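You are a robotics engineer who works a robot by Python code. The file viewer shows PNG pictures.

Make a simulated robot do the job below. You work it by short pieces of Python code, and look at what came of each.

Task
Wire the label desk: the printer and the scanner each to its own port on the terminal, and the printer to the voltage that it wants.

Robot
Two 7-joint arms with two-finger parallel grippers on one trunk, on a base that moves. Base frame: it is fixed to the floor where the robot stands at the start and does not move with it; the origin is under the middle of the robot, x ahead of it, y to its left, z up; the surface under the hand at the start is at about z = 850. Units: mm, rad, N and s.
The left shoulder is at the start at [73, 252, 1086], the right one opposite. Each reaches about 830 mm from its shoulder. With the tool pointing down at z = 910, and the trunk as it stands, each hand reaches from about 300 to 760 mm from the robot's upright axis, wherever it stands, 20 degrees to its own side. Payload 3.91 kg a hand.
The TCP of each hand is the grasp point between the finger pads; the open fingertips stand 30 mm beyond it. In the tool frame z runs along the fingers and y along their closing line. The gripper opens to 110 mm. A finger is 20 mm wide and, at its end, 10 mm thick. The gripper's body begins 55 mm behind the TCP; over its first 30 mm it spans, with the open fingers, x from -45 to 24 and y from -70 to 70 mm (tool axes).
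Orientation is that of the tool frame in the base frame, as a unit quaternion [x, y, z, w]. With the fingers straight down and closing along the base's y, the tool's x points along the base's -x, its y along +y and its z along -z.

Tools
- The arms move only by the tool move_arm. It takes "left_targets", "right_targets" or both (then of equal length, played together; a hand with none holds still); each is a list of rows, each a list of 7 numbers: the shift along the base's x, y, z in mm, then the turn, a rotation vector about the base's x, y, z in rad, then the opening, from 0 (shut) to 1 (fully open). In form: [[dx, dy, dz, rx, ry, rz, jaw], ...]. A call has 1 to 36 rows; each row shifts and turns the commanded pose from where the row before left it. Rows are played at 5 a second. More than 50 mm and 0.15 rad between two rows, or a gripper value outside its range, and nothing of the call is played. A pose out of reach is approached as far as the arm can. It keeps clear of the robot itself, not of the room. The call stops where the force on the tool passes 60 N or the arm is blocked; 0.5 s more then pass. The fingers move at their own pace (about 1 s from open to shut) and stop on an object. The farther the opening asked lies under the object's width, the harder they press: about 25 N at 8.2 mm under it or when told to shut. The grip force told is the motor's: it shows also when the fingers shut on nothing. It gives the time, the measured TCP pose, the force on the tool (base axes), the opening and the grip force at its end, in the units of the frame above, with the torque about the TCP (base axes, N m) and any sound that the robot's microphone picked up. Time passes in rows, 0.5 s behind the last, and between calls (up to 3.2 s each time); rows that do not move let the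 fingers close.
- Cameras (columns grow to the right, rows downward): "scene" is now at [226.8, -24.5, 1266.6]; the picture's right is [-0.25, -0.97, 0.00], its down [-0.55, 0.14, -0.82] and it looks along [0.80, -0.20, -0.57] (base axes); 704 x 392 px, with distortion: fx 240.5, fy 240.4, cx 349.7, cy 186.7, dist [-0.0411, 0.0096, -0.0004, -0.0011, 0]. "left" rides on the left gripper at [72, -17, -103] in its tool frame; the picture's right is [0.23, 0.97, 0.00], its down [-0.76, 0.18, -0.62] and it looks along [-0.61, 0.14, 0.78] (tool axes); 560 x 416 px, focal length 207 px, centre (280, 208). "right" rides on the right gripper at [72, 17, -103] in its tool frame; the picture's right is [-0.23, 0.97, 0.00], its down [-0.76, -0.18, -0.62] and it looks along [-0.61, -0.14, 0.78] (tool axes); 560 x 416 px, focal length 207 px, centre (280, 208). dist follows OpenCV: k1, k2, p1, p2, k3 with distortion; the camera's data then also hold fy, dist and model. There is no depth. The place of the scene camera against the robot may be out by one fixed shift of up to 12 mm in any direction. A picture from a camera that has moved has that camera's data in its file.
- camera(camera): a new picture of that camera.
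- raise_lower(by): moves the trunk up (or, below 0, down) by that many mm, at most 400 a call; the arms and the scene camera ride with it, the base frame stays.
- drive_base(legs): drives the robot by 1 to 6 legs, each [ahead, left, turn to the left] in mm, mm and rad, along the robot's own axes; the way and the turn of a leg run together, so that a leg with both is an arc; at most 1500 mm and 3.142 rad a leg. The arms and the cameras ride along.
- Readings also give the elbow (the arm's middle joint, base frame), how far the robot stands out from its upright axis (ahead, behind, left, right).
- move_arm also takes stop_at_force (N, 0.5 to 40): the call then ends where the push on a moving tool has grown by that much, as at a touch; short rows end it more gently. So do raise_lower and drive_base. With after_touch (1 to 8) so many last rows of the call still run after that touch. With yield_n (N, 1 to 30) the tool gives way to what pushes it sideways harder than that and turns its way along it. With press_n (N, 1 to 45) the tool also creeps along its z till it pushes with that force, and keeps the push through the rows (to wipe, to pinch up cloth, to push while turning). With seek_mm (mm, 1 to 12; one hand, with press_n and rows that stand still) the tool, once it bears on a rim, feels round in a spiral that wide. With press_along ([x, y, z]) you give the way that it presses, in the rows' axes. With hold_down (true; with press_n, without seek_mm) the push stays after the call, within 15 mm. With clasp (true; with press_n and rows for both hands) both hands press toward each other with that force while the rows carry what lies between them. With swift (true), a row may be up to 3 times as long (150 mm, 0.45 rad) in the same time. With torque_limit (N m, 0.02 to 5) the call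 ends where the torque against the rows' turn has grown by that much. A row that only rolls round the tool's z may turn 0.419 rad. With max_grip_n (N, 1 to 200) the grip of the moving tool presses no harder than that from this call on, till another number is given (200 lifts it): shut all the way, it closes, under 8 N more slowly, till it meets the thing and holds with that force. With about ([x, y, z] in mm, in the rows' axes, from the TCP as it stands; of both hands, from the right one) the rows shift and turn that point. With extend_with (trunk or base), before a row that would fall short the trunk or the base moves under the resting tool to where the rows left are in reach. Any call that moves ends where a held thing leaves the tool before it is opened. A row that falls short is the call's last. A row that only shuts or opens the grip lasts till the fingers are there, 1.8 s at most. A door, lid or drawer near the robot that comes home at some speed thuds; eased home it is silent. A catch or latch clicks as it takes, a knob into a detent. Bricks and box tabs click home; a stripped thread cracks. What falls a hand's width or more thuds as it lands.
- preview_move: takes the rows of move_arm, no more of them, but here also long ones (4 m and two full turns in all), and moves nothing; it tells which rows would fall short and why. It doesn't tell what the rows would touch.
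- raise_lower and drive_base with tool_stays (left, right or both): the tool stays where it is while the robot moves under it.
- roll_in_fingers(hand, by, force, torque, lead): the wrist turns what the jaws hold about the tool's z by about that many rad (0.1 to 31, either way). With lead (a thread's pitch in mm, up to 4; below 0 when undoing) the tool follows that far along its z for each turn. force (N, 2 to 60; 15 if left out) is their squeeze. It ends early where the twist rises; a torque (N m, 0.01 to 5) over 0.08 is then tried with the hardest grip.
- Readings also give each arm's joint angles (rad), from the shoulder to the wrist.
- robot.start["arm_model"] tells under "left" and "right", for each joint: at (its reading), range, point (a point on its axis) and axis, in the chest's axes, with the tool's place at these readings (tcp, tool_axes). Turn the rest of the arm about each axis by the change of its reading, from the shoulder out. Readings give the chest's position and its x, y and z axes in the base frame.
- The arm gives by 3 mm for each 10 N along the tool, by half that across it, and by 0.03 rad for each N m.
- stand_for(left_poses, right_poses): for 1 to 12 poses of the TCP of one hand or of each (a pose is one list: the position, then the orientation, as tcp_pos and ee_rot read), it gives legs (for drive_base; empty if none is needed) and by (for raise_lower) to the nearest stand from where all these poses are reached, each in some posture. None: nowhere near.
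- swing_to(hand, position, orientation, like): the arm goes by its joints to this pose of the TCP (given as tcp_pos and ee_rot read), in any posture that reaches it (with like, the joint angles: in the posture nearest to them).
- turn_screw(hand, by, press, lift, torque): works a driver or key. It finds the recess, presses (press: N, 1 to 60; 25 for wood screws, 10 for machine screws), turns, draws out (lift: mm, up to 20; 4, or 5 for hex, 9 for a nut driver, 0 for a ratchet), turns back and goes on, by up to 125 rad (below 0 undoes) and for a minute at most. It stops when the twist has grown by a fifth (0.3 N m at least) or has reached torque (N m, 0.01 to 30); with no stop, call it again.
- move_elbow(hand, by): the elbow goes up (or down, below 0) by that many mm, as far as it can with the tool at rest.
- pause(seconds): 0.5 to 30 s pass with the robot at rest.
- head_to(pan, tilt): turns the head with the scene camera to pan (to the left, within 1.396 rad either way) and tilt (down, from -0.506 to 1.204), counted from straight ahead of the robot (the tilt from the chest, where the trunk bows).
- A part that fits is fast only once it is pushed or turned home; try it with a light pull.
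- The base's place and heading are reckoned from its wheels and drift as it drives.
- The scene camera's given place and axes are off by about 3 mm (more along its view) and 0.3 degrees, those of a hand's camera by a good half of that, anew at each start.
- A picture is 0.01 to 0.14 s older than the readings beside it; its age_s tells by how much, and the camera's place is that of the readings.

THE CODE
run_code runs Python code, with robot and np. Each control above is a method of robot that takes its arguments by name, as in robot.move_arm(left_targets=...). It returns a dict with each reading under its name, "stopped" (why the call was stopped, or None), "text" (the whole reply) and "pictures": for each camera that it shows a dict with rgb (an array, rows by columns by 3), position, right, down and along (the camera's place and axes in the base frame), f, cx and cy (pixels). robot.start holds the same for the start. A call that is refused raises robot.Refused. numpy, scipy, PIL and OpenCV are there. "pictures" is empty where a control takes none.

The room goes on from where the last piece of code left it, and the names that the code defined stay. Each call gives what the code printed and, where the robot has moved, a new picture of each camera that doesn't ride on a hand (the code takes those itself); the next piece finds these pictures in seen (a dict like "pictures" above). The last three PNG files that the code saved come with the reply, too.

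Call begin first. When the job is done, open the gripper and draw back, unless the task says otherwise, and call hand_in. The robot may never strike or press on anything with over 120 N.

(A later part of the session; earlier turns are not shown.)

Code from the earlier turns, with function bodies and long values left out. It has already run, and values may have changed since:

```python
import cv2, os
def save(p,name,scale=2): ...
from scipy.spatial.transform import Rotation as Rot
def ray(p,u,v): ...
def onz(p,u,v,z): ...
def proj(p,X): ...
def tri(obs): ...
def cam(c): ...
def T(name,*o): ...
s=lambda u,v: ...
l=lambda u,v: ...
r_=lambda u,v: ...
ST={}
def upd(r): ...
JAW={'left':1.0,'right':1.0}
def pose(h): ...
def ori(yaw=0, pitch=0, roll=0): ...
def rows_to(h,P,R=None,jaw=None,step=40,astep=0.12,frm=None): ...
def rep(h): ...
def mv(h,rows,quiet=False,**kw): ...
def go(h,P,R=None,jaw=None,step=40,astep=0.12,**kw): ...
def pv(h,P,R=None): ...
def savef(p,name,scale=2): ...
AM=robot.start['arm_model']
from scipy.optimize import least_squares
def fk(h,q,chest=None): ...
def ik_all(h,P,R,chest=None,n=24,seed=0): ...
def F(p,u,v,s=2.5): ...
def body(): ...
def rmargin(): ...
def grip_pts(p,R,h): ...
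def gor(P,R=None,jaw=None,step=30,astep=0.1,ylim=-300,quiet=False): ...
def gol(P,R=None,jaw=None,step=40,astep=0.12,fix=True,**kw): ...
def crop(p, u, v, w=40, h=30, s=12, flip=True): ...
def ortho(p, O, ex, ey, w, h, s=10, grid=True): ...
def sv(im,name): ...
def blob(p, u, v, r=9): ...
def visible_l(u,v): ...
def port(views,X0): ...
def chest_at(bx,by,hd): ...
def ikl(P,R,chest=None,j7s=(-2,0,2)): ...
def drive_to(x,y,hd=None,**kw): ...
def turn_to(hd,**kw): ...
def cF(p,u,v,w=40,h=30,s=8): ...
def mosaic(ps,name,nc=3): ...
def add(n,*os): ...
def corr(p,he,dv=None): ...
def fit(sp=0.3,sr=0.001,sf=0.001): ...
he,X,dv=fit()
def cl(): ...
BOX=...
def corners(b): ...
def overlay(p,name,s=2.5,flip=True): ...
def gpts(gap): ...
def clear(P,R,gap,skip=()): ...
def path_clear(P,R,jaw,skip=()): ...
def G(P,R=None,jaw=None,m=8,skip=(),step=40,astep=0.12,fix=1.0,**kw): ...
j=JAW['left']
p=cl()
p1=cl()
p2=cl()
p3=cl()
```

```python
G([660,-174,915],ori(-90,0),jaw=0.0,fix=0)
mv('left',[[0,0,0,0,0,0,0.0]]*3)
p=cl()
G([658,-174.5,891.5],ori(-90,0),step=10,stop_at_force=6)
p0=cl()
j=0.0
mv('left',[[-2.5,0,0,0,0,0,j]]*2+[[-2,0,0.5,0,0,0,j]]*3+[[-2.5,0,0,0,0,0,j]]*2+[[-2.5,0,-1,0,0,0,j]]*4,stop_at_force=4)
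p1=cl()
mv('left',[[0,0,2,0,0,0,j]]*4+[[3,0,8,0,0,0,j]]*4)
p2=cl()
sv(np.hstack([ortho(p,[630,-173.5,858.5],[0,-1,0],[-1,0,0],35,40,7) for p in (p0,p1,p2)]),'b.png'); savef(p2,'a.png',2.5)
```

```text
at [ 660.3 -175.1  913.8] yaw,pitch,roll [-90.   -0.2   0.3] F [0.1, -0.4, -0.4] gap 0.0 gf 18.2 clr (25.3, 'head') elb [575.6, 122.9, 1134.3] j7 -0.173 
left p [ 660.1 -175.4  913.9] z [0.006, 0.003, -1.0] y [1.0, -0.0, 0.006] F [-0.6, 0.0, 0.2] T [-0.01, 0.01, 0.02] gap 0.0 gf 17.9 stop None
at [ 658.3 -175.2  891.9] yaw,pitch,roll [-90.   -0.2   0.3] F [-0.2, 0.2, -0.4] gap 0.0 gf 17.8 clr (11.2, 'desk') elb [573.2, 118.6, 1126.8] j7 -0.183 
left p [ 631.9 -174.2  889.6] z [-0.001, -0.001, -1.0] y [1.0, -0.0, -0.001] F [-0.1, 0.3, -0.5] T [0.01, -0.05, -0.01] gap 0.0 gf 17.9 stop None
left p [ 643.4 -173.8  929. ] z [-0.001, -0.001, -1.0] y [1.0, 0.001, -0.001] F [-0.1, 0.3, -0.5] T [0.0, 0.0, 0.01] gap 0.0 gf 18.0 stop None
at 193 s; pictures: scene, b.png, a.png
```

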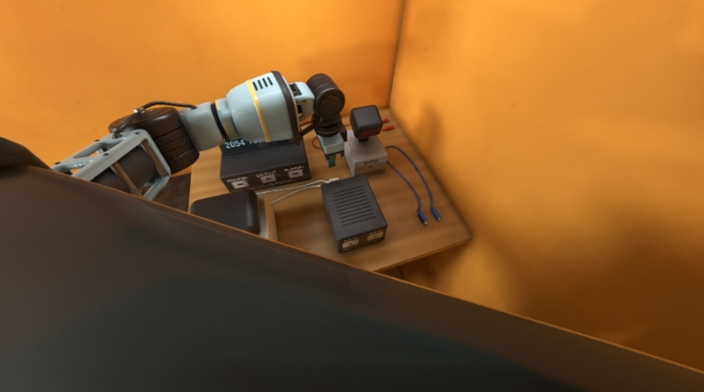

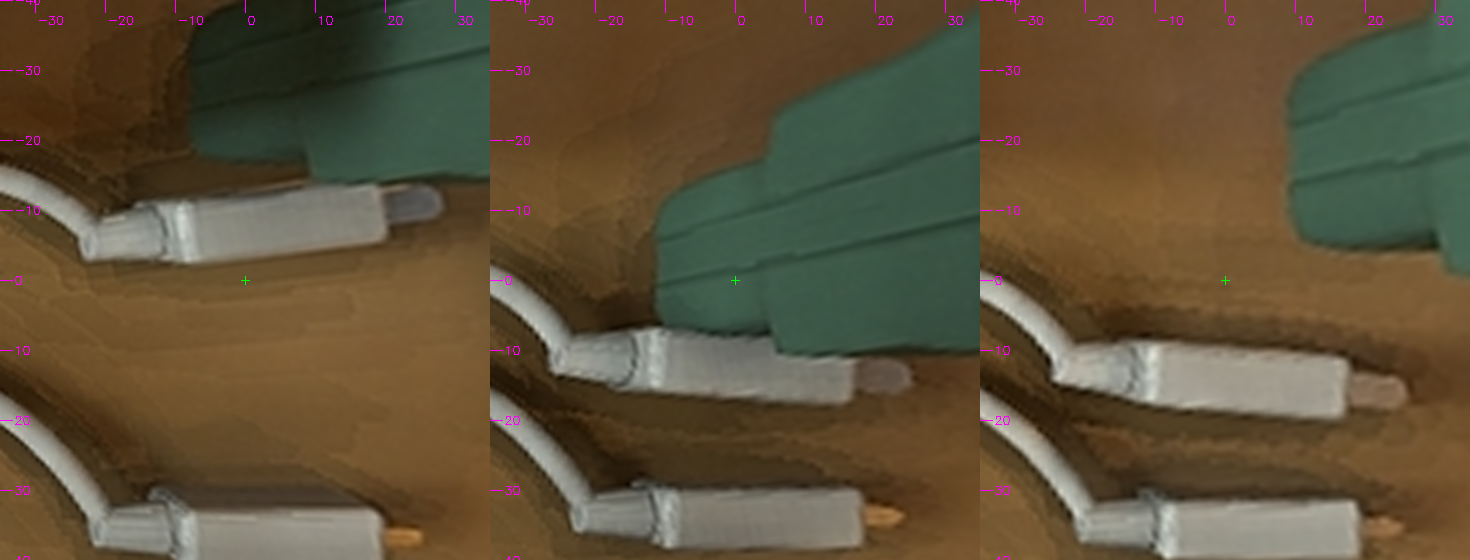

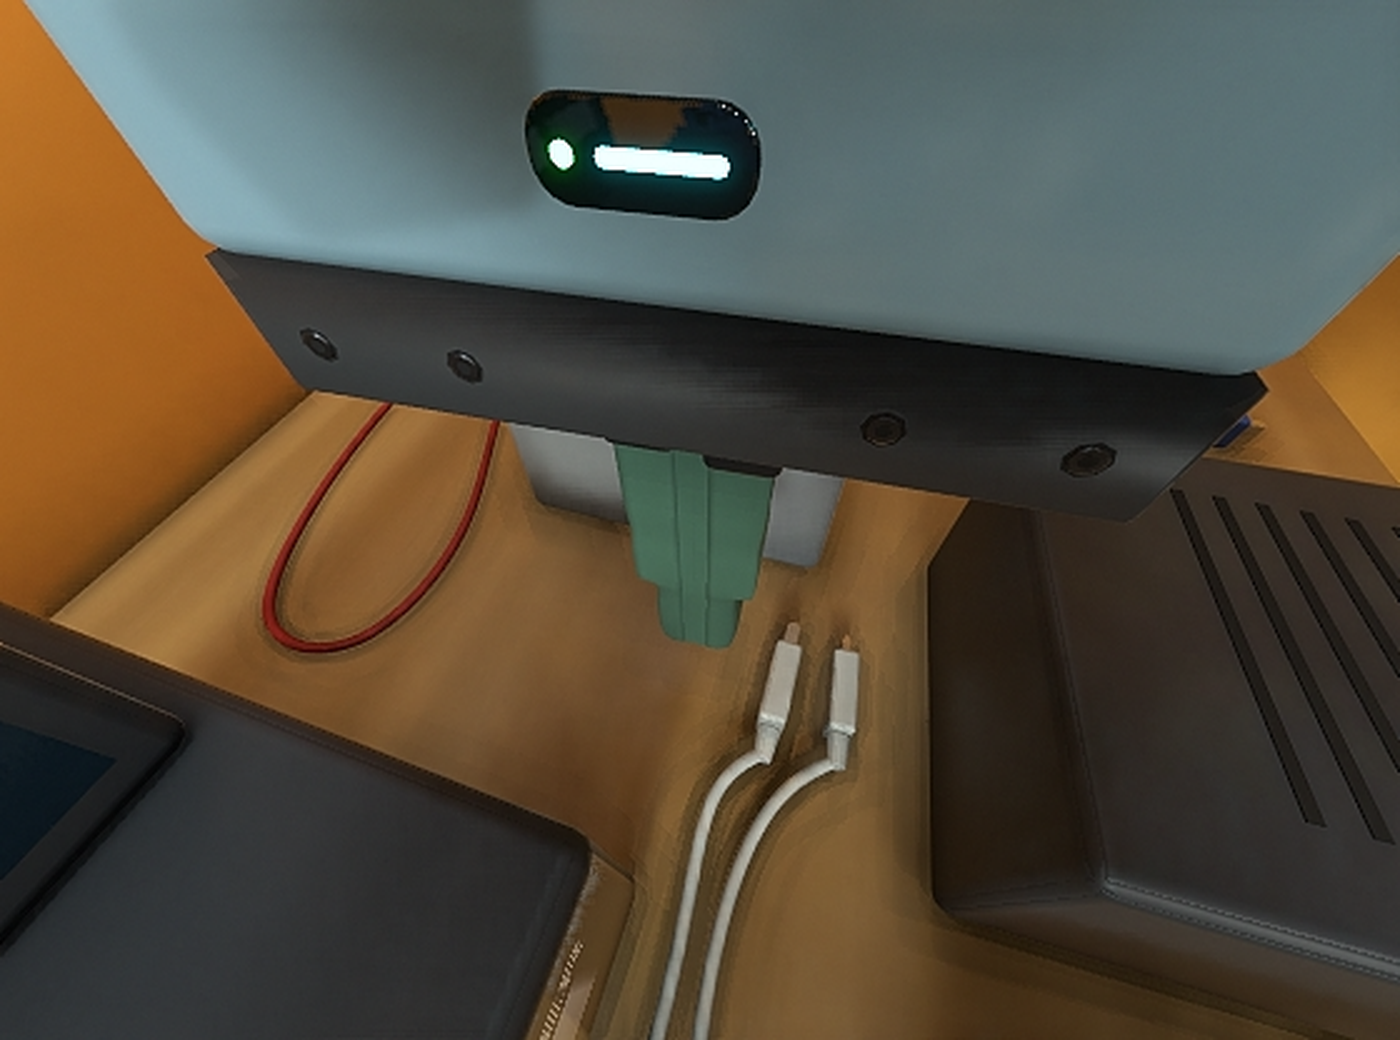

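```python
G([600,-150,1120],ori(-36,15),jaw=0.4,fix=0)
RGR=np.array(AM['right']['range'])
def ikr(P,R,chest,q0,j2=0.15):
    def res(q):
        p,Rr,_=fk('right',q,chest); return np.r_[(p-P),300*(Rr*R.inv()).as_rotvec(),1.0*(q[1]-j2)]
    s_=least_squares(res,q0,bounds=(RGR[:,0],RGR[:,1]),max_nfev=60); return np.linalg.norm(s_.fun[:6]),s_.x
def vise_R(yaw,roll=0):
    # tool z level along yaw; roll 0: camera (tool x) up
    base=Rot.from_matrix(np.array([[0,0,1],[0,-1,0],[1,0,0]],float).T)
    return Rot.from_euler('z',yaw,degrees=True)*Rot.from_euler('x',roll,degrees=True)*base
c1=chest_at(112.7,-42.7,-36.4)
for P,yw in (([295,-270,965],5),([290,-290,965],0),([295,-250,965],15)):
  for roll in (-90,0,90,180):
    e,q=ikr(np.array(P,float),vise_R(yw,roll),c1,np.array([0,0.15,0,2,-1.6,0.6,-1.0])); pts=fk('right',q,c1)[2]
    print(P,yw,roll,round(e,1),np.round(q,2).tolist(),pts[3].round(),pts[5].round())
print(vise_R(0).as_matrix())
```

```text
at [ 600.5 -150.9 1120.1] yaw,pitch,roll [-35.7  14.9  -0.2] F [0.8, 0.3, -0.4] gap 44.2 gf 0.1 clr (26.7, 'head') elb [598.5, 168.6, 1203.4] j7 1.11 
[295, -270, 965] 5 -90 0.0 [-0.43, 0.23, -0.33, 2.27, -1.83, 0.34, -2.85] [-194. -214.  966.] [ 106. -287.  965.]
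[295, -270, 965] 5 0 0.0 [-0.45, 0.15, -0.28, 2.27, -1.81, 0.42, -1.34] [-187. -189.  967.] [ 106. -287.  965.]
[295, -270, 965] 5 90 0.0 [-0.45, 0.15, -0.28, 2.27, -1.81, 0.42, 0.23] [-187. -189.  967.] [ 106. -287.  965.]
[295, -270, 965] 5 180 0.0 [-0.31, 0.47, -0.52, 2.27, 0.63, -0.08, -0.48] [-203. -298.  973.] [ 106. -287.  965.]
[290, -290, 965] 0 -90 0.0 [-0.45, 0.22, -0.3, 2.27, -1.87, 0.27, -2.82] [-198. -211.  969.] [ 100. -290.  965.]
[290, -290, 965] 0 0 0.0 [-0.47, 0.15, -0.26, 2.27, -1.83, 0.35, -1.32] [-191. -187.  969.] [ 100. -290.  965.]
[290, -290, 965] 0 90 0.0 [-0.47, 0.15, -0.26, 2.28, -1.83, 0.35, 0.25] [-191. -187.  969.] [ 100. -290.  965.]
[290, -290, 965] 0 180 0.0 [-0.4, 0.36, -0.4, 2.27, 1.01, -0.13, -0.92] [-207. -256.  971.] [ 100. -290.  965.]
[295, -250, 965] 15 -90 0.0 [-0.39, 0.25, -0.32, 2.25, -1.72, 0.5, -2.92] [-189. -228.  962.] [ 111. -299.  965.]
[295, -250, 965] 15 0 0.0 [-0.42, 0.15, -0.25, 2.25, -1.74, 0.61, -1.38] [-179. -196.  961.] [ 111. -299.  965.]
[295, -250, 965] 15 90 0.0 [-0.42, 0.15, -0.25, 2.25, -1.74, 0.61, 0.19] [-179. -196.  961.] [ 111. -299.  965.]
[295, -250, 965] 15 180 0.0 [-0.15, 0.65, -0.69, 2.25, 0.71, -0.03, -0.43] [-189. -367.  985.] [ 111. -299.  965.]
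[[ 0.  0.  1.]
 [ 0. -1.  0.]
 [ 1.  0.  0.]]
at 195 s; pictures: scene
```

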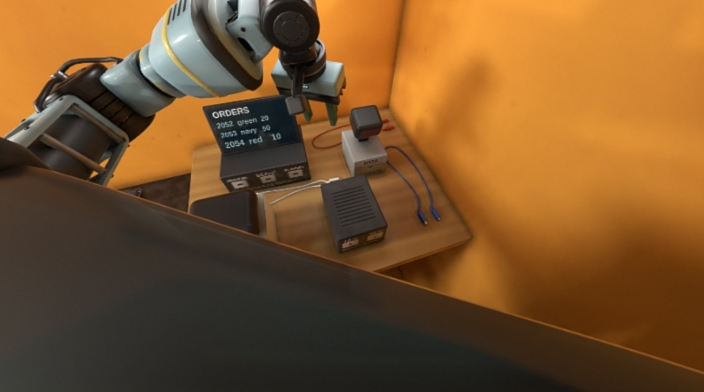

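```python
r=drive_to(55,5)
if not r['stopped']: r=turn_to(0)
if not r['stopped']: r=drive_to(-120,50)
body()
def base_T():
    bx,by,h=ST['robot x, y, heading']; return np.array([bx,by,0.]),Rot.from_euler('z',h)
b,Rb=base_T()
e,qv=ikr(b+Rb.apply([280,-77,960]),Rb*vise_R(56.4,0),None,np.array([-0.4,0.15,0,2.1,-1.6,0.9,-1.3]),j2=0.15); print(e,qv)
q0=np.array(ST['right_joint angles']); keys=[q0,np.array([-0.3,0.15,0,1.3,-1.8,0.5,-1.3]),qv]; PATH=[]
for a,b_ in zip(keys[:-1],keys[1:]):
    for t in(1/3,2/3,1):
        q=a+(b_-a)*t; p,R,pts=fk('right',q); g=grip_pts(p,R,'right'); PATH.append(q); print(p,pts[3],g.min(0),g.max(0))
```

```text
drive None [58.3, 4.9, -0.633]
turn None [58.1, 6.4, 0.0]
drive None [-117.8, 49.3, -0.002]
chest [-132.3, 49.3, 1260.6] [0.9904, -0.0018, -0.1382] base [-117.8, 49.3, -0.002] out [486.0, 280.0, 529.0, 391.0] travel [-510.0, 4.0] 
 elbows [147.4, 504.7, 1202.7] [-217.8, -219.8, 940.4] 
 qL [1.464, 0.735, -1.119, 1.957, 1.257, -1.791, 1.108] 
 qR [-0.265, 0.03, 0.328, 0.675, -2.405, 0.468, -1.117]
2.4793984700484985e-13 [-0.36  0.15 -0.15  2.21 -1.63  0.78 -1.41]
[ -70.85 -257.68  478.62] [-219.9  -232.23  942.59] [-150.75 -353.77  437.28] [   1.36 -187.3   600.72]
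[  22.15 -235.46  524.27] [-222.66 -242.23  944.64] [ -81.23 -339.75  481.83] [  66.64 -163.9   654.7 ]
[  96.27 -191.3   589.61] [-225.59 -252.16  947.1 ] [ -24.75 -305.33  546.54] [ 144.19 -119.02  722.  ]
[ 156.99 -130.37  698.08] [-232.35 -250.69  949.4 ] [  23.46 -255.89  660.52] [217.25 -59.29 825.34]
[179.59 -73.09 825.23] [-239.13 -249.22  951.88] [  46.28 -204.39  785.98] [247.99  -5.88 939.59]
[162.05 -28.26 960.  ] [-245.92 -247.77  954.55] [  42.76 -158.61  915.  ] [ 232.76   32.77 1055.  ]
at 201 s; pictures: scene
```

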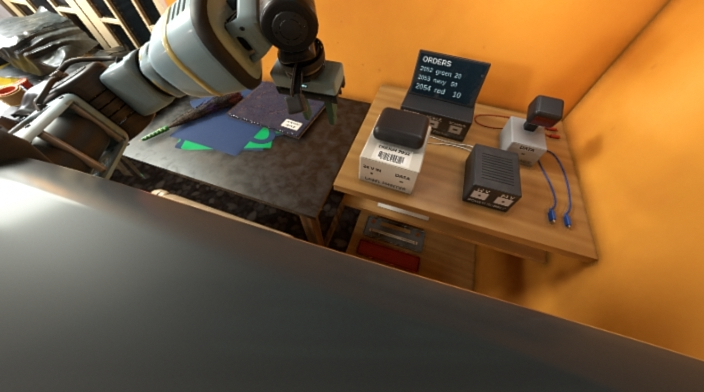

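```python
for q in PATH:
    p,R,pts=fk('right',q); gor(p,R,ylim=-280)
mv('right',[[0,0,0,0,0,0,0.25]])
body()
upd(robot.head_to(pan=0.0,tilt=0.9))
R3=cam('right'); save(R3,'a.png',2)
```

```text
[-73.2, -257.7, 477.3] elbow [-219.5, -219.8, 938.6] margin 113 worst 113 q [-0.265, 0.03, 0.311, 0.887, -2.258, 0.517, -1.222]
[21.0, -233.2, 524.7] elbow [-219.5, -213.2, 941.9] margin 119 worst 115 q [-0.276, 0.019, 0.267, 1.096, -2.079, 0.581, -1.33]
[96.0, -191.0, 590.0] elbow [-226.8, -203.1, 941.9] margin 138 worst 123 q [-0.279, -0.016, 0.232, 1.302, -1.937, 0.672, -1.398]
[157.3, -127.8, 700.2] elbow [-230.7, -190.0, 941.2] margin 167 worst 144 q [-0.309, -0.045, 0.152, 1.611, -1.888, 0.798, -1.398]
[178.8, -74.5, 823.2] elbow [-244.2, -183.5, 949.7] margin 196 worst 172 q [-0.347, -0.063, 0.075, 1.894, -1.792, 0.911, -1.429]
[158.2, -27.9, 961.3] elbow [-256.0, -184.6, 956.5] margin 204 worst 200 q [-0.391, -0.058, -0.021, 2.208, -1.696, 1.004, -1.447]
right p [158.5 -28.1 960.2] z [0.555, 0.832, 0.008] y [0.832, -0.555, 0.006] F [-0.2, 0.6, 0.7] T [0.0, 0.05, 0.01] gap 27.5 gf 0.0 stop None
chest [-135.5, 48.5, 1261.3] [0.9911, -0.0018, -0.1333] base [-118.0, 49.4, -0.002] out [485.0, 280.0, 529.0, 310.0] travel [-510.0, 4.0] 
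 elbows [144.8, 503.4, 1205.3] [-256.0, -184.6, 956.5] 
 qL [1.459, 0.735, -1.121, 1.955, 1.255, -1.789, 1.107] 
 qR [-0.391, -0.058, -0.019, 2.206, -1.693, 1.005, -1.449]
at 221 s; pictures: scene, a.png
```

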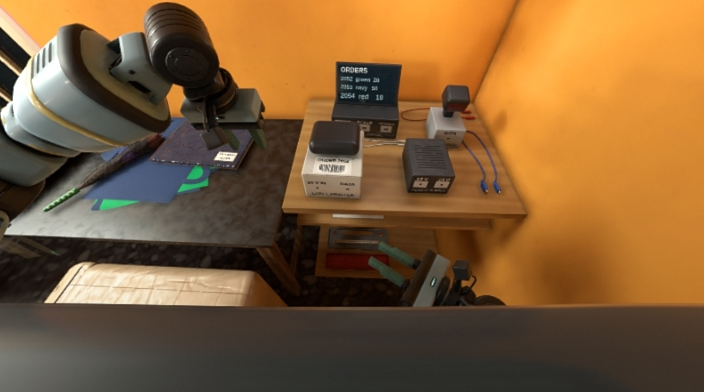

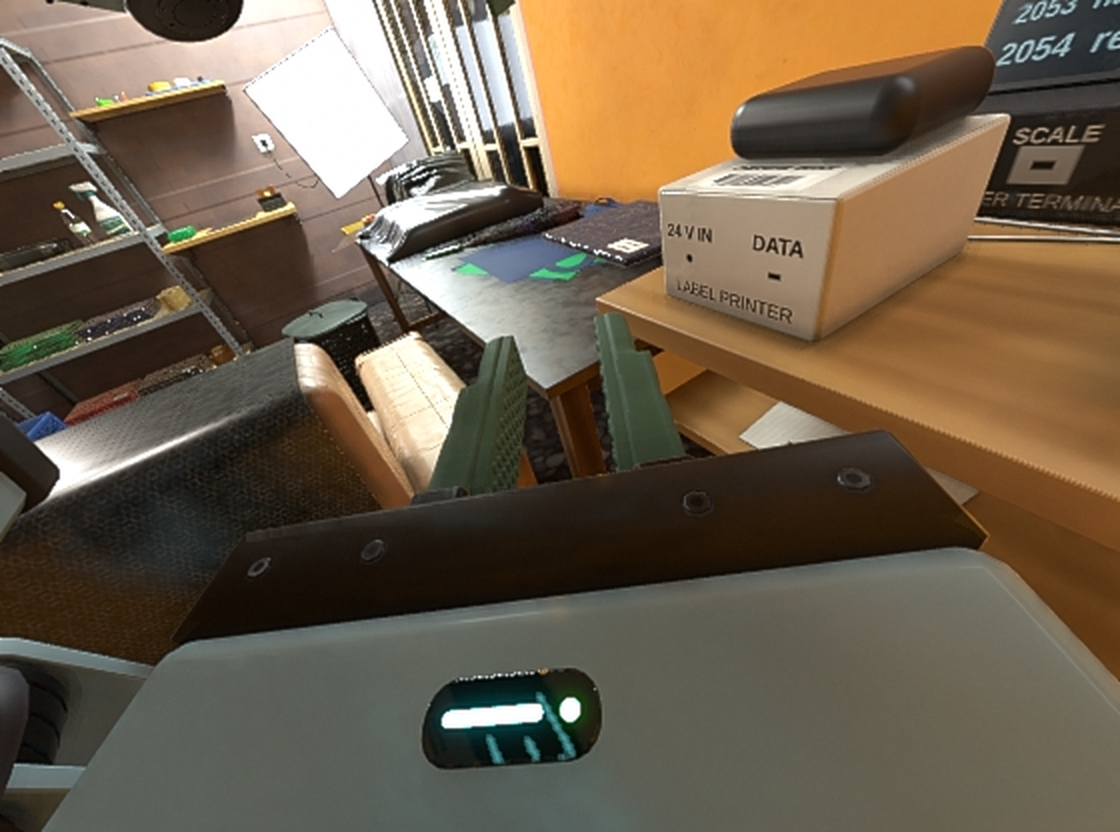

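```python
def vroll(deg,n=6):
    p,R=pose('right'); z=R.apply([0,0,1]); rv=z*np.radians(deg)/n
    for i in range(0,n,2):
        r=mv('right',[[0,0,0,*map(float,rv),JAW['right']]]*2,quiet=True)
        if r['stopped'] or rmargin()<25: raise RuntimeError(str(r['stopped'])+' margin %s'%rmargin())
    rep('right'); print('   ',ST['right_elbow'],ST['right_joint angles'],round(rmargin()))
vroll(90); vroll(-90)
```

```text
right p [159.8 -28.7 959. ] z [0.555, 0.832, 0.009] y [0.005, 0.007, -1.0] F [0.0, 0.7, -0.3] T [0.01, 0.01, 0.02] gap 27.5 gf 0.0 stop None
    [-253.8, -171.0, 953.7] [-0.384, -0.087, -0.002, 2.203, -1.7, 1.037, 0.119] 202
right p [159.6 -29.3 960. ] z [0.551, 0.835, 0.009] y [0.835, -0.551, 0.005] F [-0.5, 0.4, 0.2] T [0.0, 0.07, -0.01] gap 27.5 gf 0.1 stop None
    [-253.4, -198.0, 953.2] [-0.382, -0.007, -0.045, 2.197, -1.667, 0.96, -1.445] 207
at 226 s; pictures: scene
```

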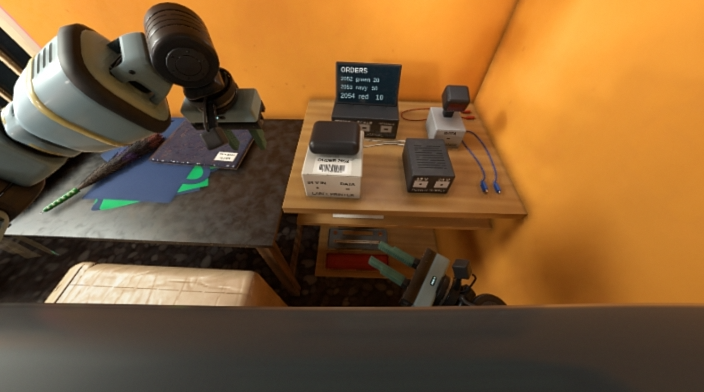

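```python
r=drive_to(35,5)
if not r['stopped']: r=turn_to(-36.4)
if not r['stopped']: r=drive_to(103,-40)
upd(robot.head_to(pan=0.3,tilt=0.95))
body(); rep('right'); print(rmargin())
p=cl(); overlay(p,'a.png')
```

```text
drive None [28.5, 5.4, -0.003]
turn None [31.1, 3.7, -0.632]
drive None [97.5, -34.6, -0.633]
chest [87.4, -26.8, 1260.9] [0.8, -0.5852, -0.1325] base [97.7, -34.8, -0.633] out [485.0, 280.0, 529.0, 307.0] travel [-512.0, 3.0] 
 elbows [585.5, 172.0, 1206.1] [-153.9, -156.6, 952.2] 
 qL [1.459, 0.735, -1.122, 1.953, 1.255, -1.787, 1.107] 
 qR [-0.382, -0.007, -0.045, 2.199, -1.669, 0.96, -1.438]
right p [ 280.7 -263.4  958.8] z [0.936, 0.352, 0.009] y [0.352, -0.936, 0.0] F [-0.3, 0.7, -0.4] T [0.03, -0.01, 0.0] gap 27.5 gf 0.1 stop None
123.19999999999999
at 233 s; pictures: scene, a.png
```

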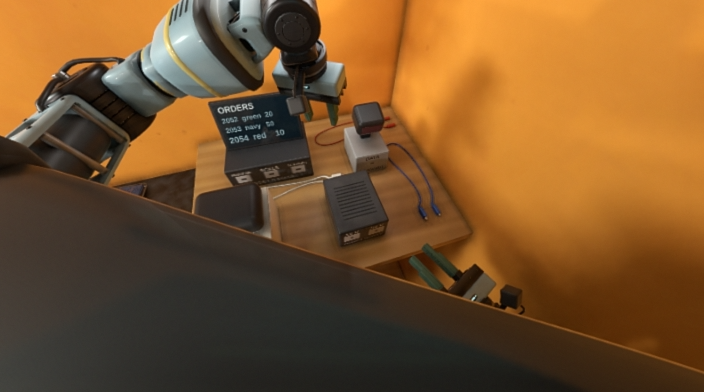

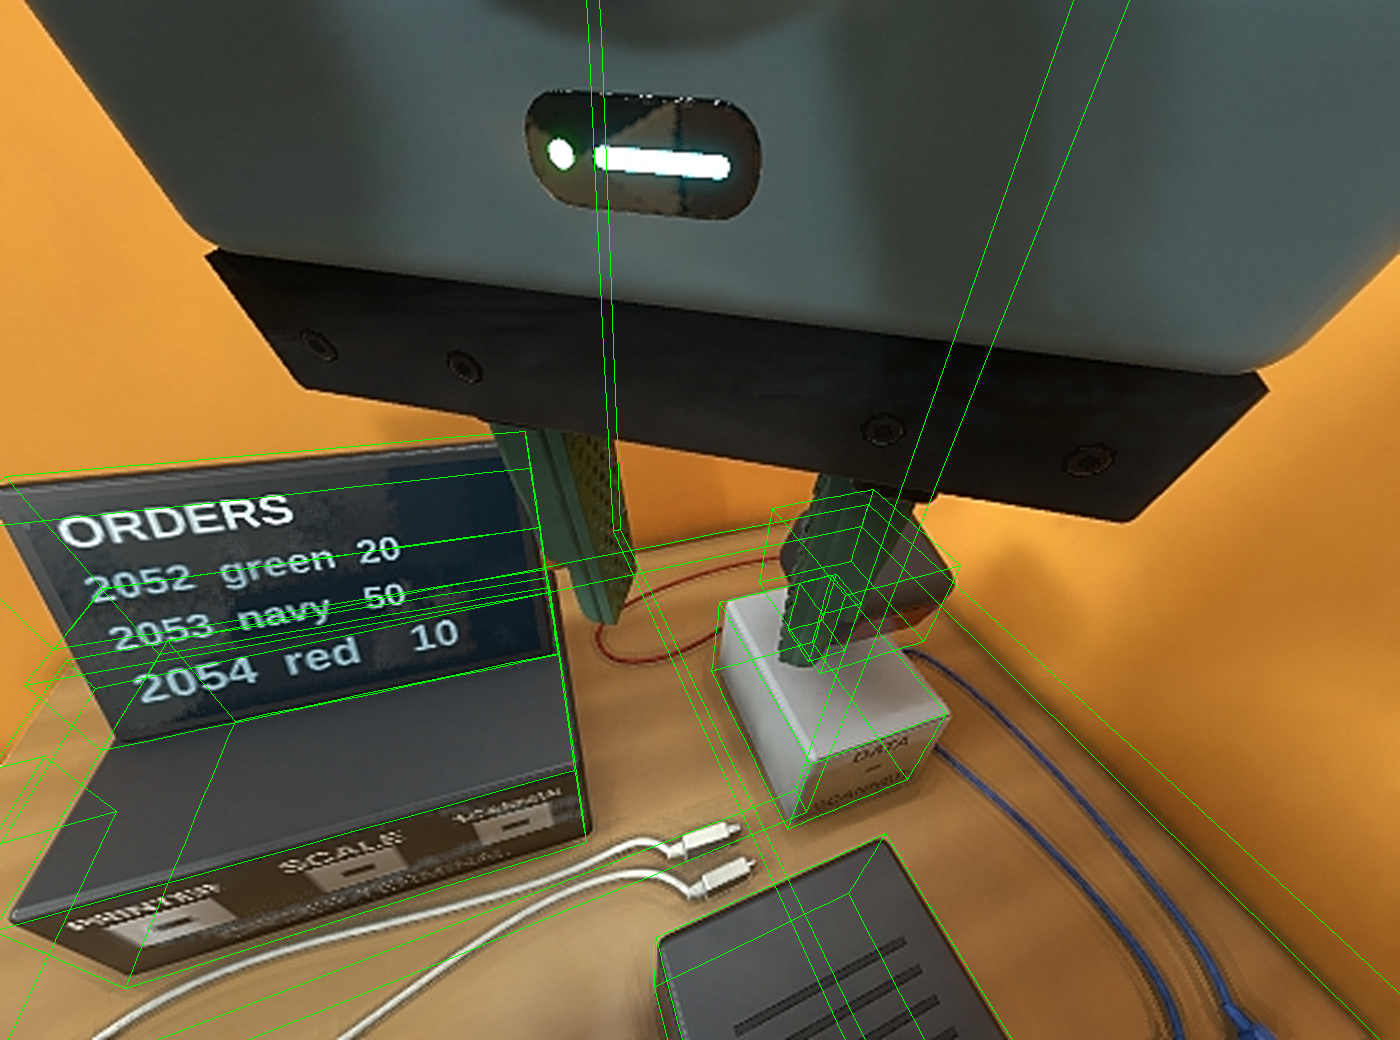

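```python
PORT={k:np.array(X[k]) for k in('tS','tM','tP','sc','PD','PP')}
for k in PORT: PORT[k][2]=895.4
YAW={'tS':-4.6,'tM':-4.6,'tP':-4.6,'sc':-1.7,'PD':-3.4,'PP':-3.4}
def reloc(obs,apply=True,r=8,guess=(0,0)):
    # obs: list of (pic,[names])
    O=[];tiles=[]
    for p,ns in obs:
        for n in ns:
            _,a,b=blob(p,*proj(p,PORT[n]+[*guess,0]),r); O.append((p,n,a,b)); t=crop(p,a,b,12,10,8); cv2.drawMarker(t,(96,80),(0,255,0),0,8); cv2.putText(t,n,(2,14),0,.5,(255,0,255),1); tiles.append(t)
    c=np.mean([PORT[o[1]] for o in O],0)
    def tf(x,P): return Rot.from_euler('z',x[2]).apply(np.array(P,float)-c)+c+[x[0],x[1],0]
    s_=least_squares(lambda x:np.r_[np.ravel([proj(p,tf(x,PORT[n]))-[a,b] for p,n,a,b in O]),x[2]/0.02],[0,0,0.],x_scale=[1,1,.01])
    x=s_.x; print('shift',x[:2],'deg',np.degrees(x[2]).round(2),'res',s_.fun.round(1))
    sv(np.hstack(tiles),'t.png')
    if apply:
        for k in PORT: PORT[k]=tf(x,PORT[k]); YAW[k]+=np.degrees(x[2])
        for k,(o,yw,d,w,z0,z1) in list(BOX.items()): BOX[k]=(tf(x,[*o,0])[:2].tolist(),yw+np.degrees(x[2]),d,w,z0,z1)
G([540,-200,1030],ori(-25,20),jaw=1,fix=0); pa=cl()
G([560,-130,1020],ori(0,20),fix=0); pb=cl()
reloc([(pa,['sc','tS','tM']),(pb,['sc','tS','tP'])],guess=(2,-2))
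G([606,-170,935],ori(-90,0),jaw=0.5); p=cl()
sv(ortho(p,[610,-175,866],[0,-1,0],[-1,0,0],45,40,9),'b.png')
```

```text
at [ 538.9 -200.6 1030.3] yaw,pitch,roll [-24.6  19.9   0.2] F [0.4, -0.6, 0.1] gap 109.5 gf 0.0 clr (68.4, 'ps') elb [566.0, 115.1, 1153.4] j7 1.457 
at [ 561.5 -128.4 1018.1] yaw,pitch,roll [-0.3 20.4 -0.2] F [0.2, 0.0, -1.0] gap 109.5 gf 0.0 clr (58.4, 'ps') elb [567.9, 167.7, 1156.6] j7 1.843 
shift [-1.37 -3.34] deg -0.39 res [ 0.2 -0.9  0.3 -0.8  0.6 -0.7 -0.5  1.  -0.6  0.3 -1.   0.3 -0.3]
Traceback (most recent call last):
  File "code58", line 22, in <module>
    G([606,-170,935],ori(-90,0),jaw=0.5); p=cl()
    ~^^^^^^^^^^^^^^^^^^^^^^^^^^^^^^^^^^^
  File "code48", line 37, in G
    if c[0]<m: raise RuntimeError(f'clearance {c}')
               ^^^^^^^^^^^^^^^^^^^^^^^^^^^^^^^^^^^^
RuntimeError: clearance (-23.0, 'ps')
at 237 s; pictures: scene, t.png
```

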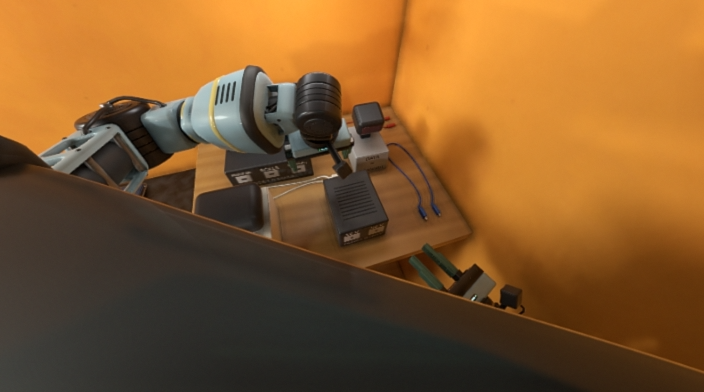

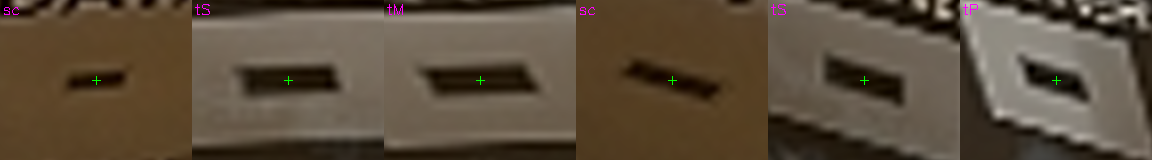

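```python
G([612,-150,1000],ori(-90,0),jaw=0.35,fix=0)
G([614,-170,925],ori(-90,0)); p=cl()
sv(ortho(p,[610,-175,866],[0,-1,0],[-1,0,0],45,40,12),'b.png')
```

```text
at [ 611.6 -150.2 1000.2] yaw,pitch,roll [-89.7  -0.2   0.2] F [0.6, -0.3, -0.3] gap 38.3 gf 0.0 clr (39.3, 'term') elb [581.1, 158.3, 1188.0] j7 -0.003 
at [ 613.1 -169.5  926. ] yaw,pitch,roll [-90.3  -0.2   0.2] F [-0.6, 0.6, 0.2] gap 38.3 gf 0.0 clr (15.9, 'ps') elb [568.4, 133.2, 1148.5] j7 -0.061
at 243 s; pictures: scene, b.png
```

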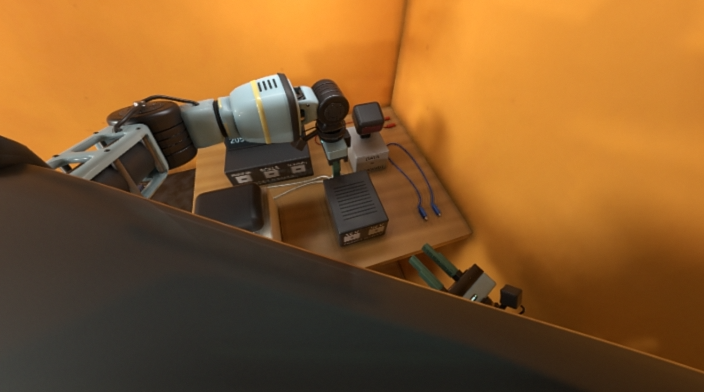

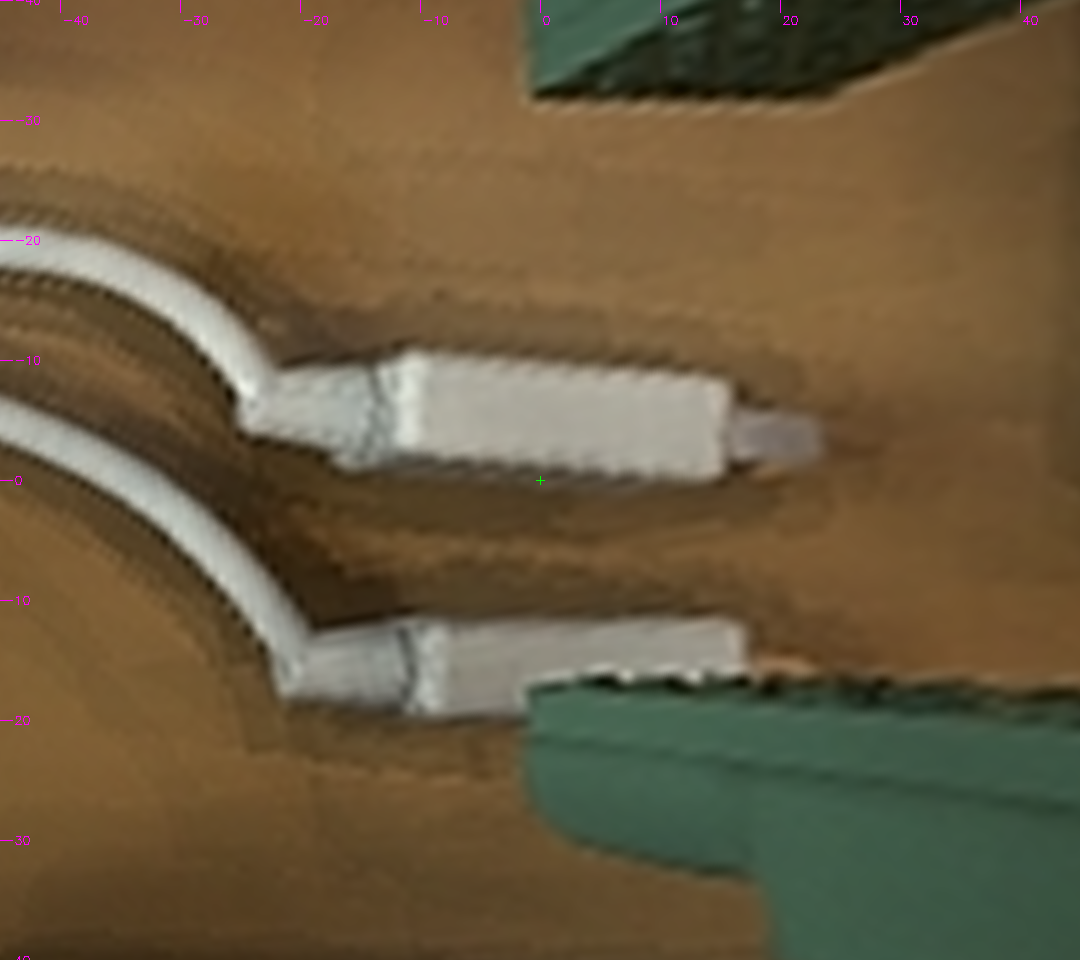

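```python
Rg=ori(-95,0)
G([619.3,-169.5,903],Rg,jaw=18/110,fix=0.7)
p=cl()
r=G([619.3,-169.5,884],Rg,step=5,m=2,fix=0,stop_at_force=3)
p1=cl()
sv(np.hstack([ortho(q,[610,-175,866],[0,-1,0],[-1,0,0],35,30,10) for q in(p,p1)]),'b.png')
```

```text
at [ 619.9 -168.1  902.8] yaw,pitch,roll [-95.3  -0.2  -0.3] F [0.2, -0.6, -0.3] gap 18.2 gf 0.1 clr (15.9, 'ps') elb [565.7, 130.7, 1147.4] j7 -0.178 
at [ 621.7 -169.3  898.8] yaw,pitch,roll [-95.2   0.3  -0.4] F [0.4, -0.1, 0.2] gap 18.2 gf 0.0 clr (3.7, 'desk') elb [565.6, 128.7, 1144.5] j7 -0.187 STOP stopped in row 3 (left hand): the force on the tool changed by as much as was asked; the commanded pose now lies on the row's line, as far along as the tool got
at 248 s; pictures: scene, b.png
```

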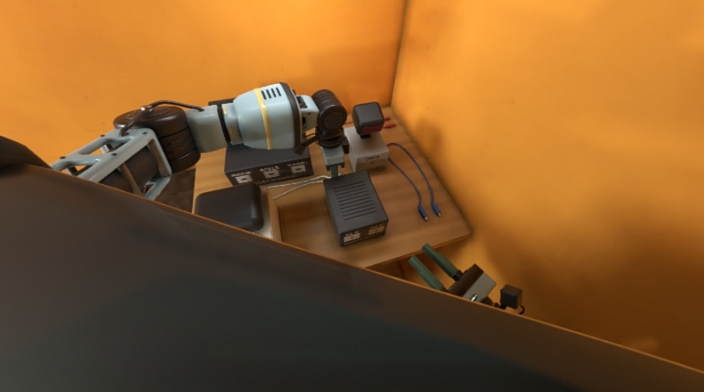

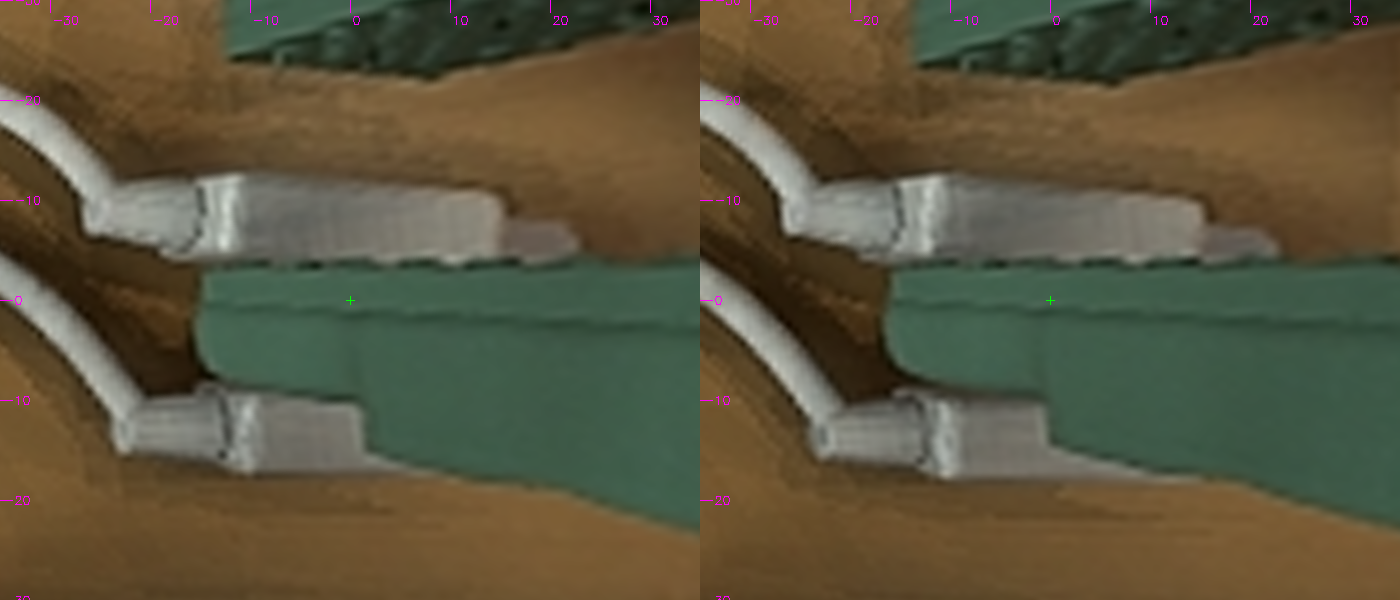

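```python
def rel(d,n=1,jaw=None,rv=(0,0,0),**kw):
    j=JAW['left'] if jaw is None else jaw
    return mv('left',[[*map(float,np.array(d)/n),*map(float,np.array(rv)/n),j]]*n,**kw)
rel([-2.2,0,2]); p=cl()
r=rel([0,0,884-pose('left')[0][2]],5,stop_at_force=3)
p1=cl()
sv(np.hstack([ortho(q,[610,-175,866],[0,-1,0],[-1,0,0],35,30,10) for q in(p,p1)]),'b.png')
```

```text
left p [ 617.7 -167.4  899.3] z [-0.007, -0.004, -1.0] y [0.996, -0.09, -0.007] F [0.2, 0.7, 0.9] T [0.02, 0.02, 0.01] gap 18.2 gf 0.0 stop None
left p [ 618.2 -168.6  893. ] z [-0.007, -0.004, -1.0] y [0.996, -0.09, -0.007] F [0.2, -0.2, 0.2] T [0.01, 0.01, 0.0] gap 18.2 gf 0.1 stop stopped in row 4 (left hand): the force on the tool changed by as much as was asked; the commanded pose now lies on the row's line, as far along as the tool got
at 251 s; pictures: scene, b.png
```

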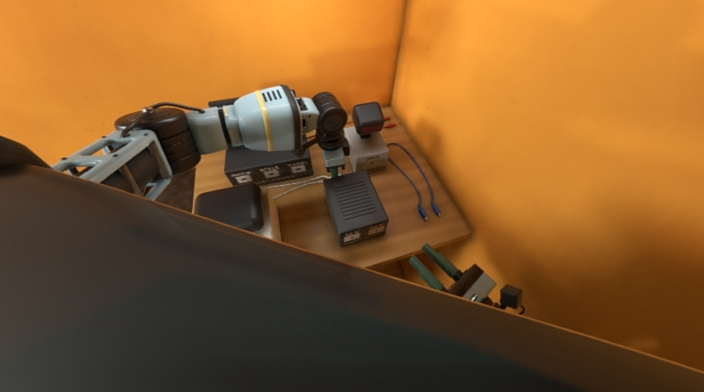

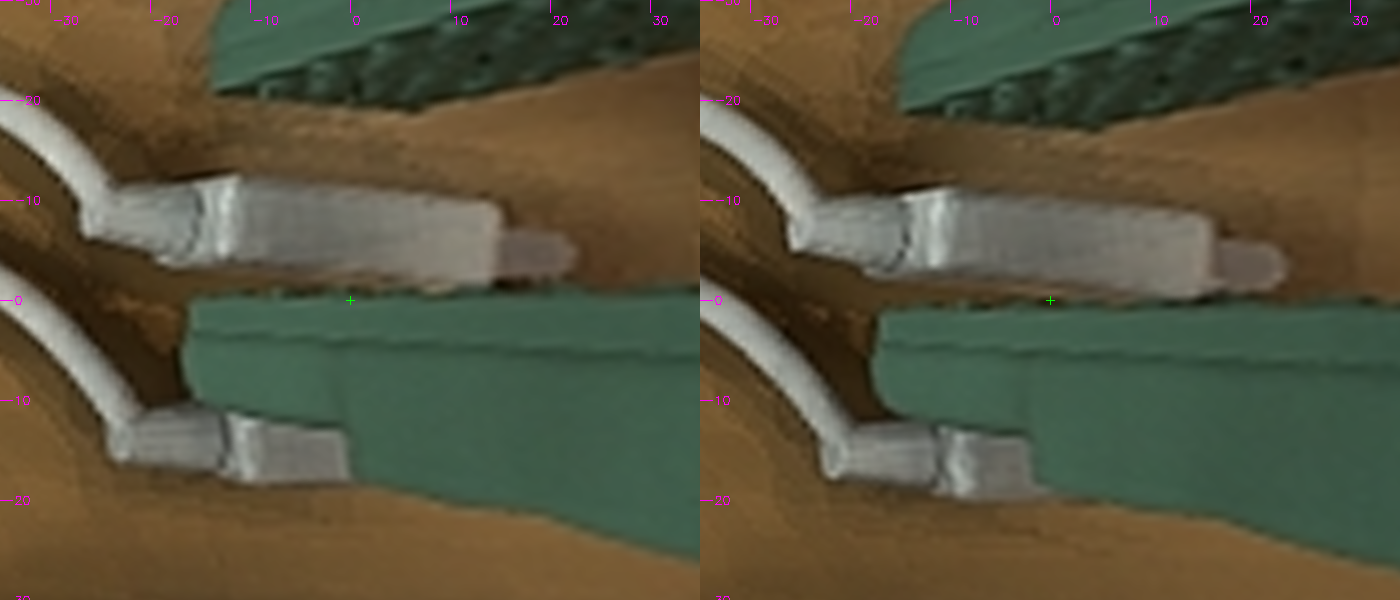

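```python
rel([3.5,0,0.5],2)
r=rel([0,0,884-pose('left')[0][2]],4,stop_at_force=3)
p=cl()
if not r['stopped']:
    rel([0,0,0],3,jaw=0.0)
p1=cl()
sv(np.hstack([ortho(q,[610,-175,866],[0,-1,0],[-1,0,0],35,30,10) for q in(p,p1)]),'b.png')
```

```text
left p [ 622.  -169.3  893.4] z [-0.007, -0.004, -1.0] y [0.996, -0.092, -0.007] F [0.8, 0.1, 0.1] T [0.02, -0.01, 0.0] gap 18.2 gf 0.1 stop None
left p [ 621.4 -169.1  884.8] z [-0.007, -0.004, -1.0] y [0.996, -0.09, -0.007] F [0.4, -0.3, 0.3] T [-0.02, 0.03, -0.02] gap 18.2 gf 0.1 stop None
left p [ 621.6 -168.9  884.8] z [-0.007, -0.004, -1.0] y [0.996, -0.09, -0.007] F [-0.3, 0.0, -0.1] T [-0.02, 0.0, -0.02] gap 8.1 gf 25.2 stop None
at 255 s; pictures: scene, b.png
```

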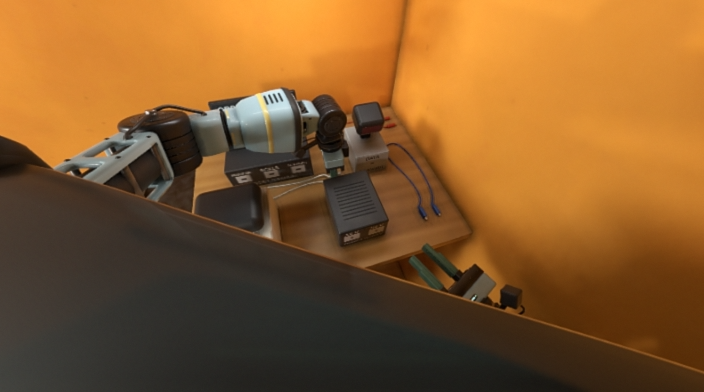

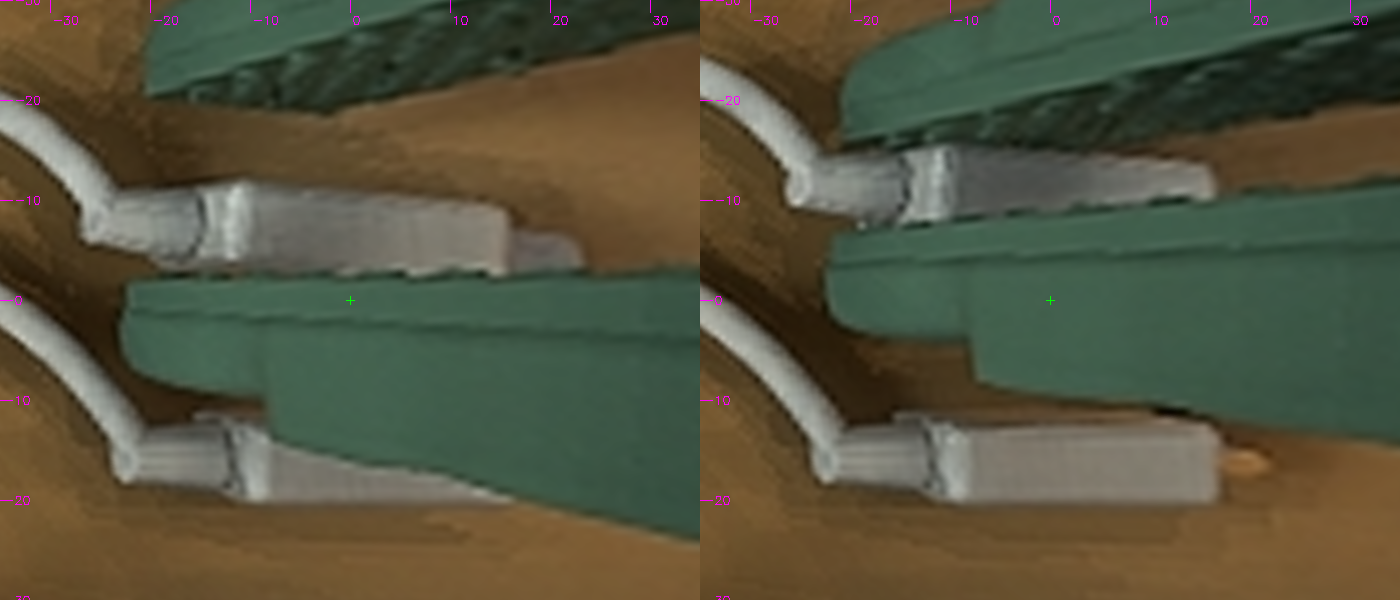

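```python
def sc_(name='s.png',box=None,s=3):
    p=cam('scene'); im=p['rgb'] if box is None else p['rgb'][box[1]:box[3],box[0]:box[2]]
    sv(cv2.resize(im,None,fx=s,fy=s,interpolation=cv2.INTER_CUBIC),name); return p
G([621,-169,930],Rg,step=15,m=2,fix=0)
G([610,-169,1000],Rg,step=25,fix=0)
p=cl(); savef(p,'a.png',2); sc_(box=(170,60,530,320),s=4)
```

```text
at [ 622.2 -168.8  930. ] yaw,pitch,roll [-94.8   0.1   0.4] F [0.2, -0.3, -0.6] gap 8.1 gf 25.5 clr (11.9, 'desk') elb [570.3, 137.3, 1155.8] j7 -0.154 
at [ 608.8 -168.9 1001.3] yaw,pitch,roll [-95.2  -0.1  -0.2] F [0.1, -0.5, 0.2] gap 8.1 gf 25.1 clr (29.8, 'head') elb [576.7, 136.8, 1188.7] j7 -0.098
at 258 s; pictures: scene, a.png, s.png
```

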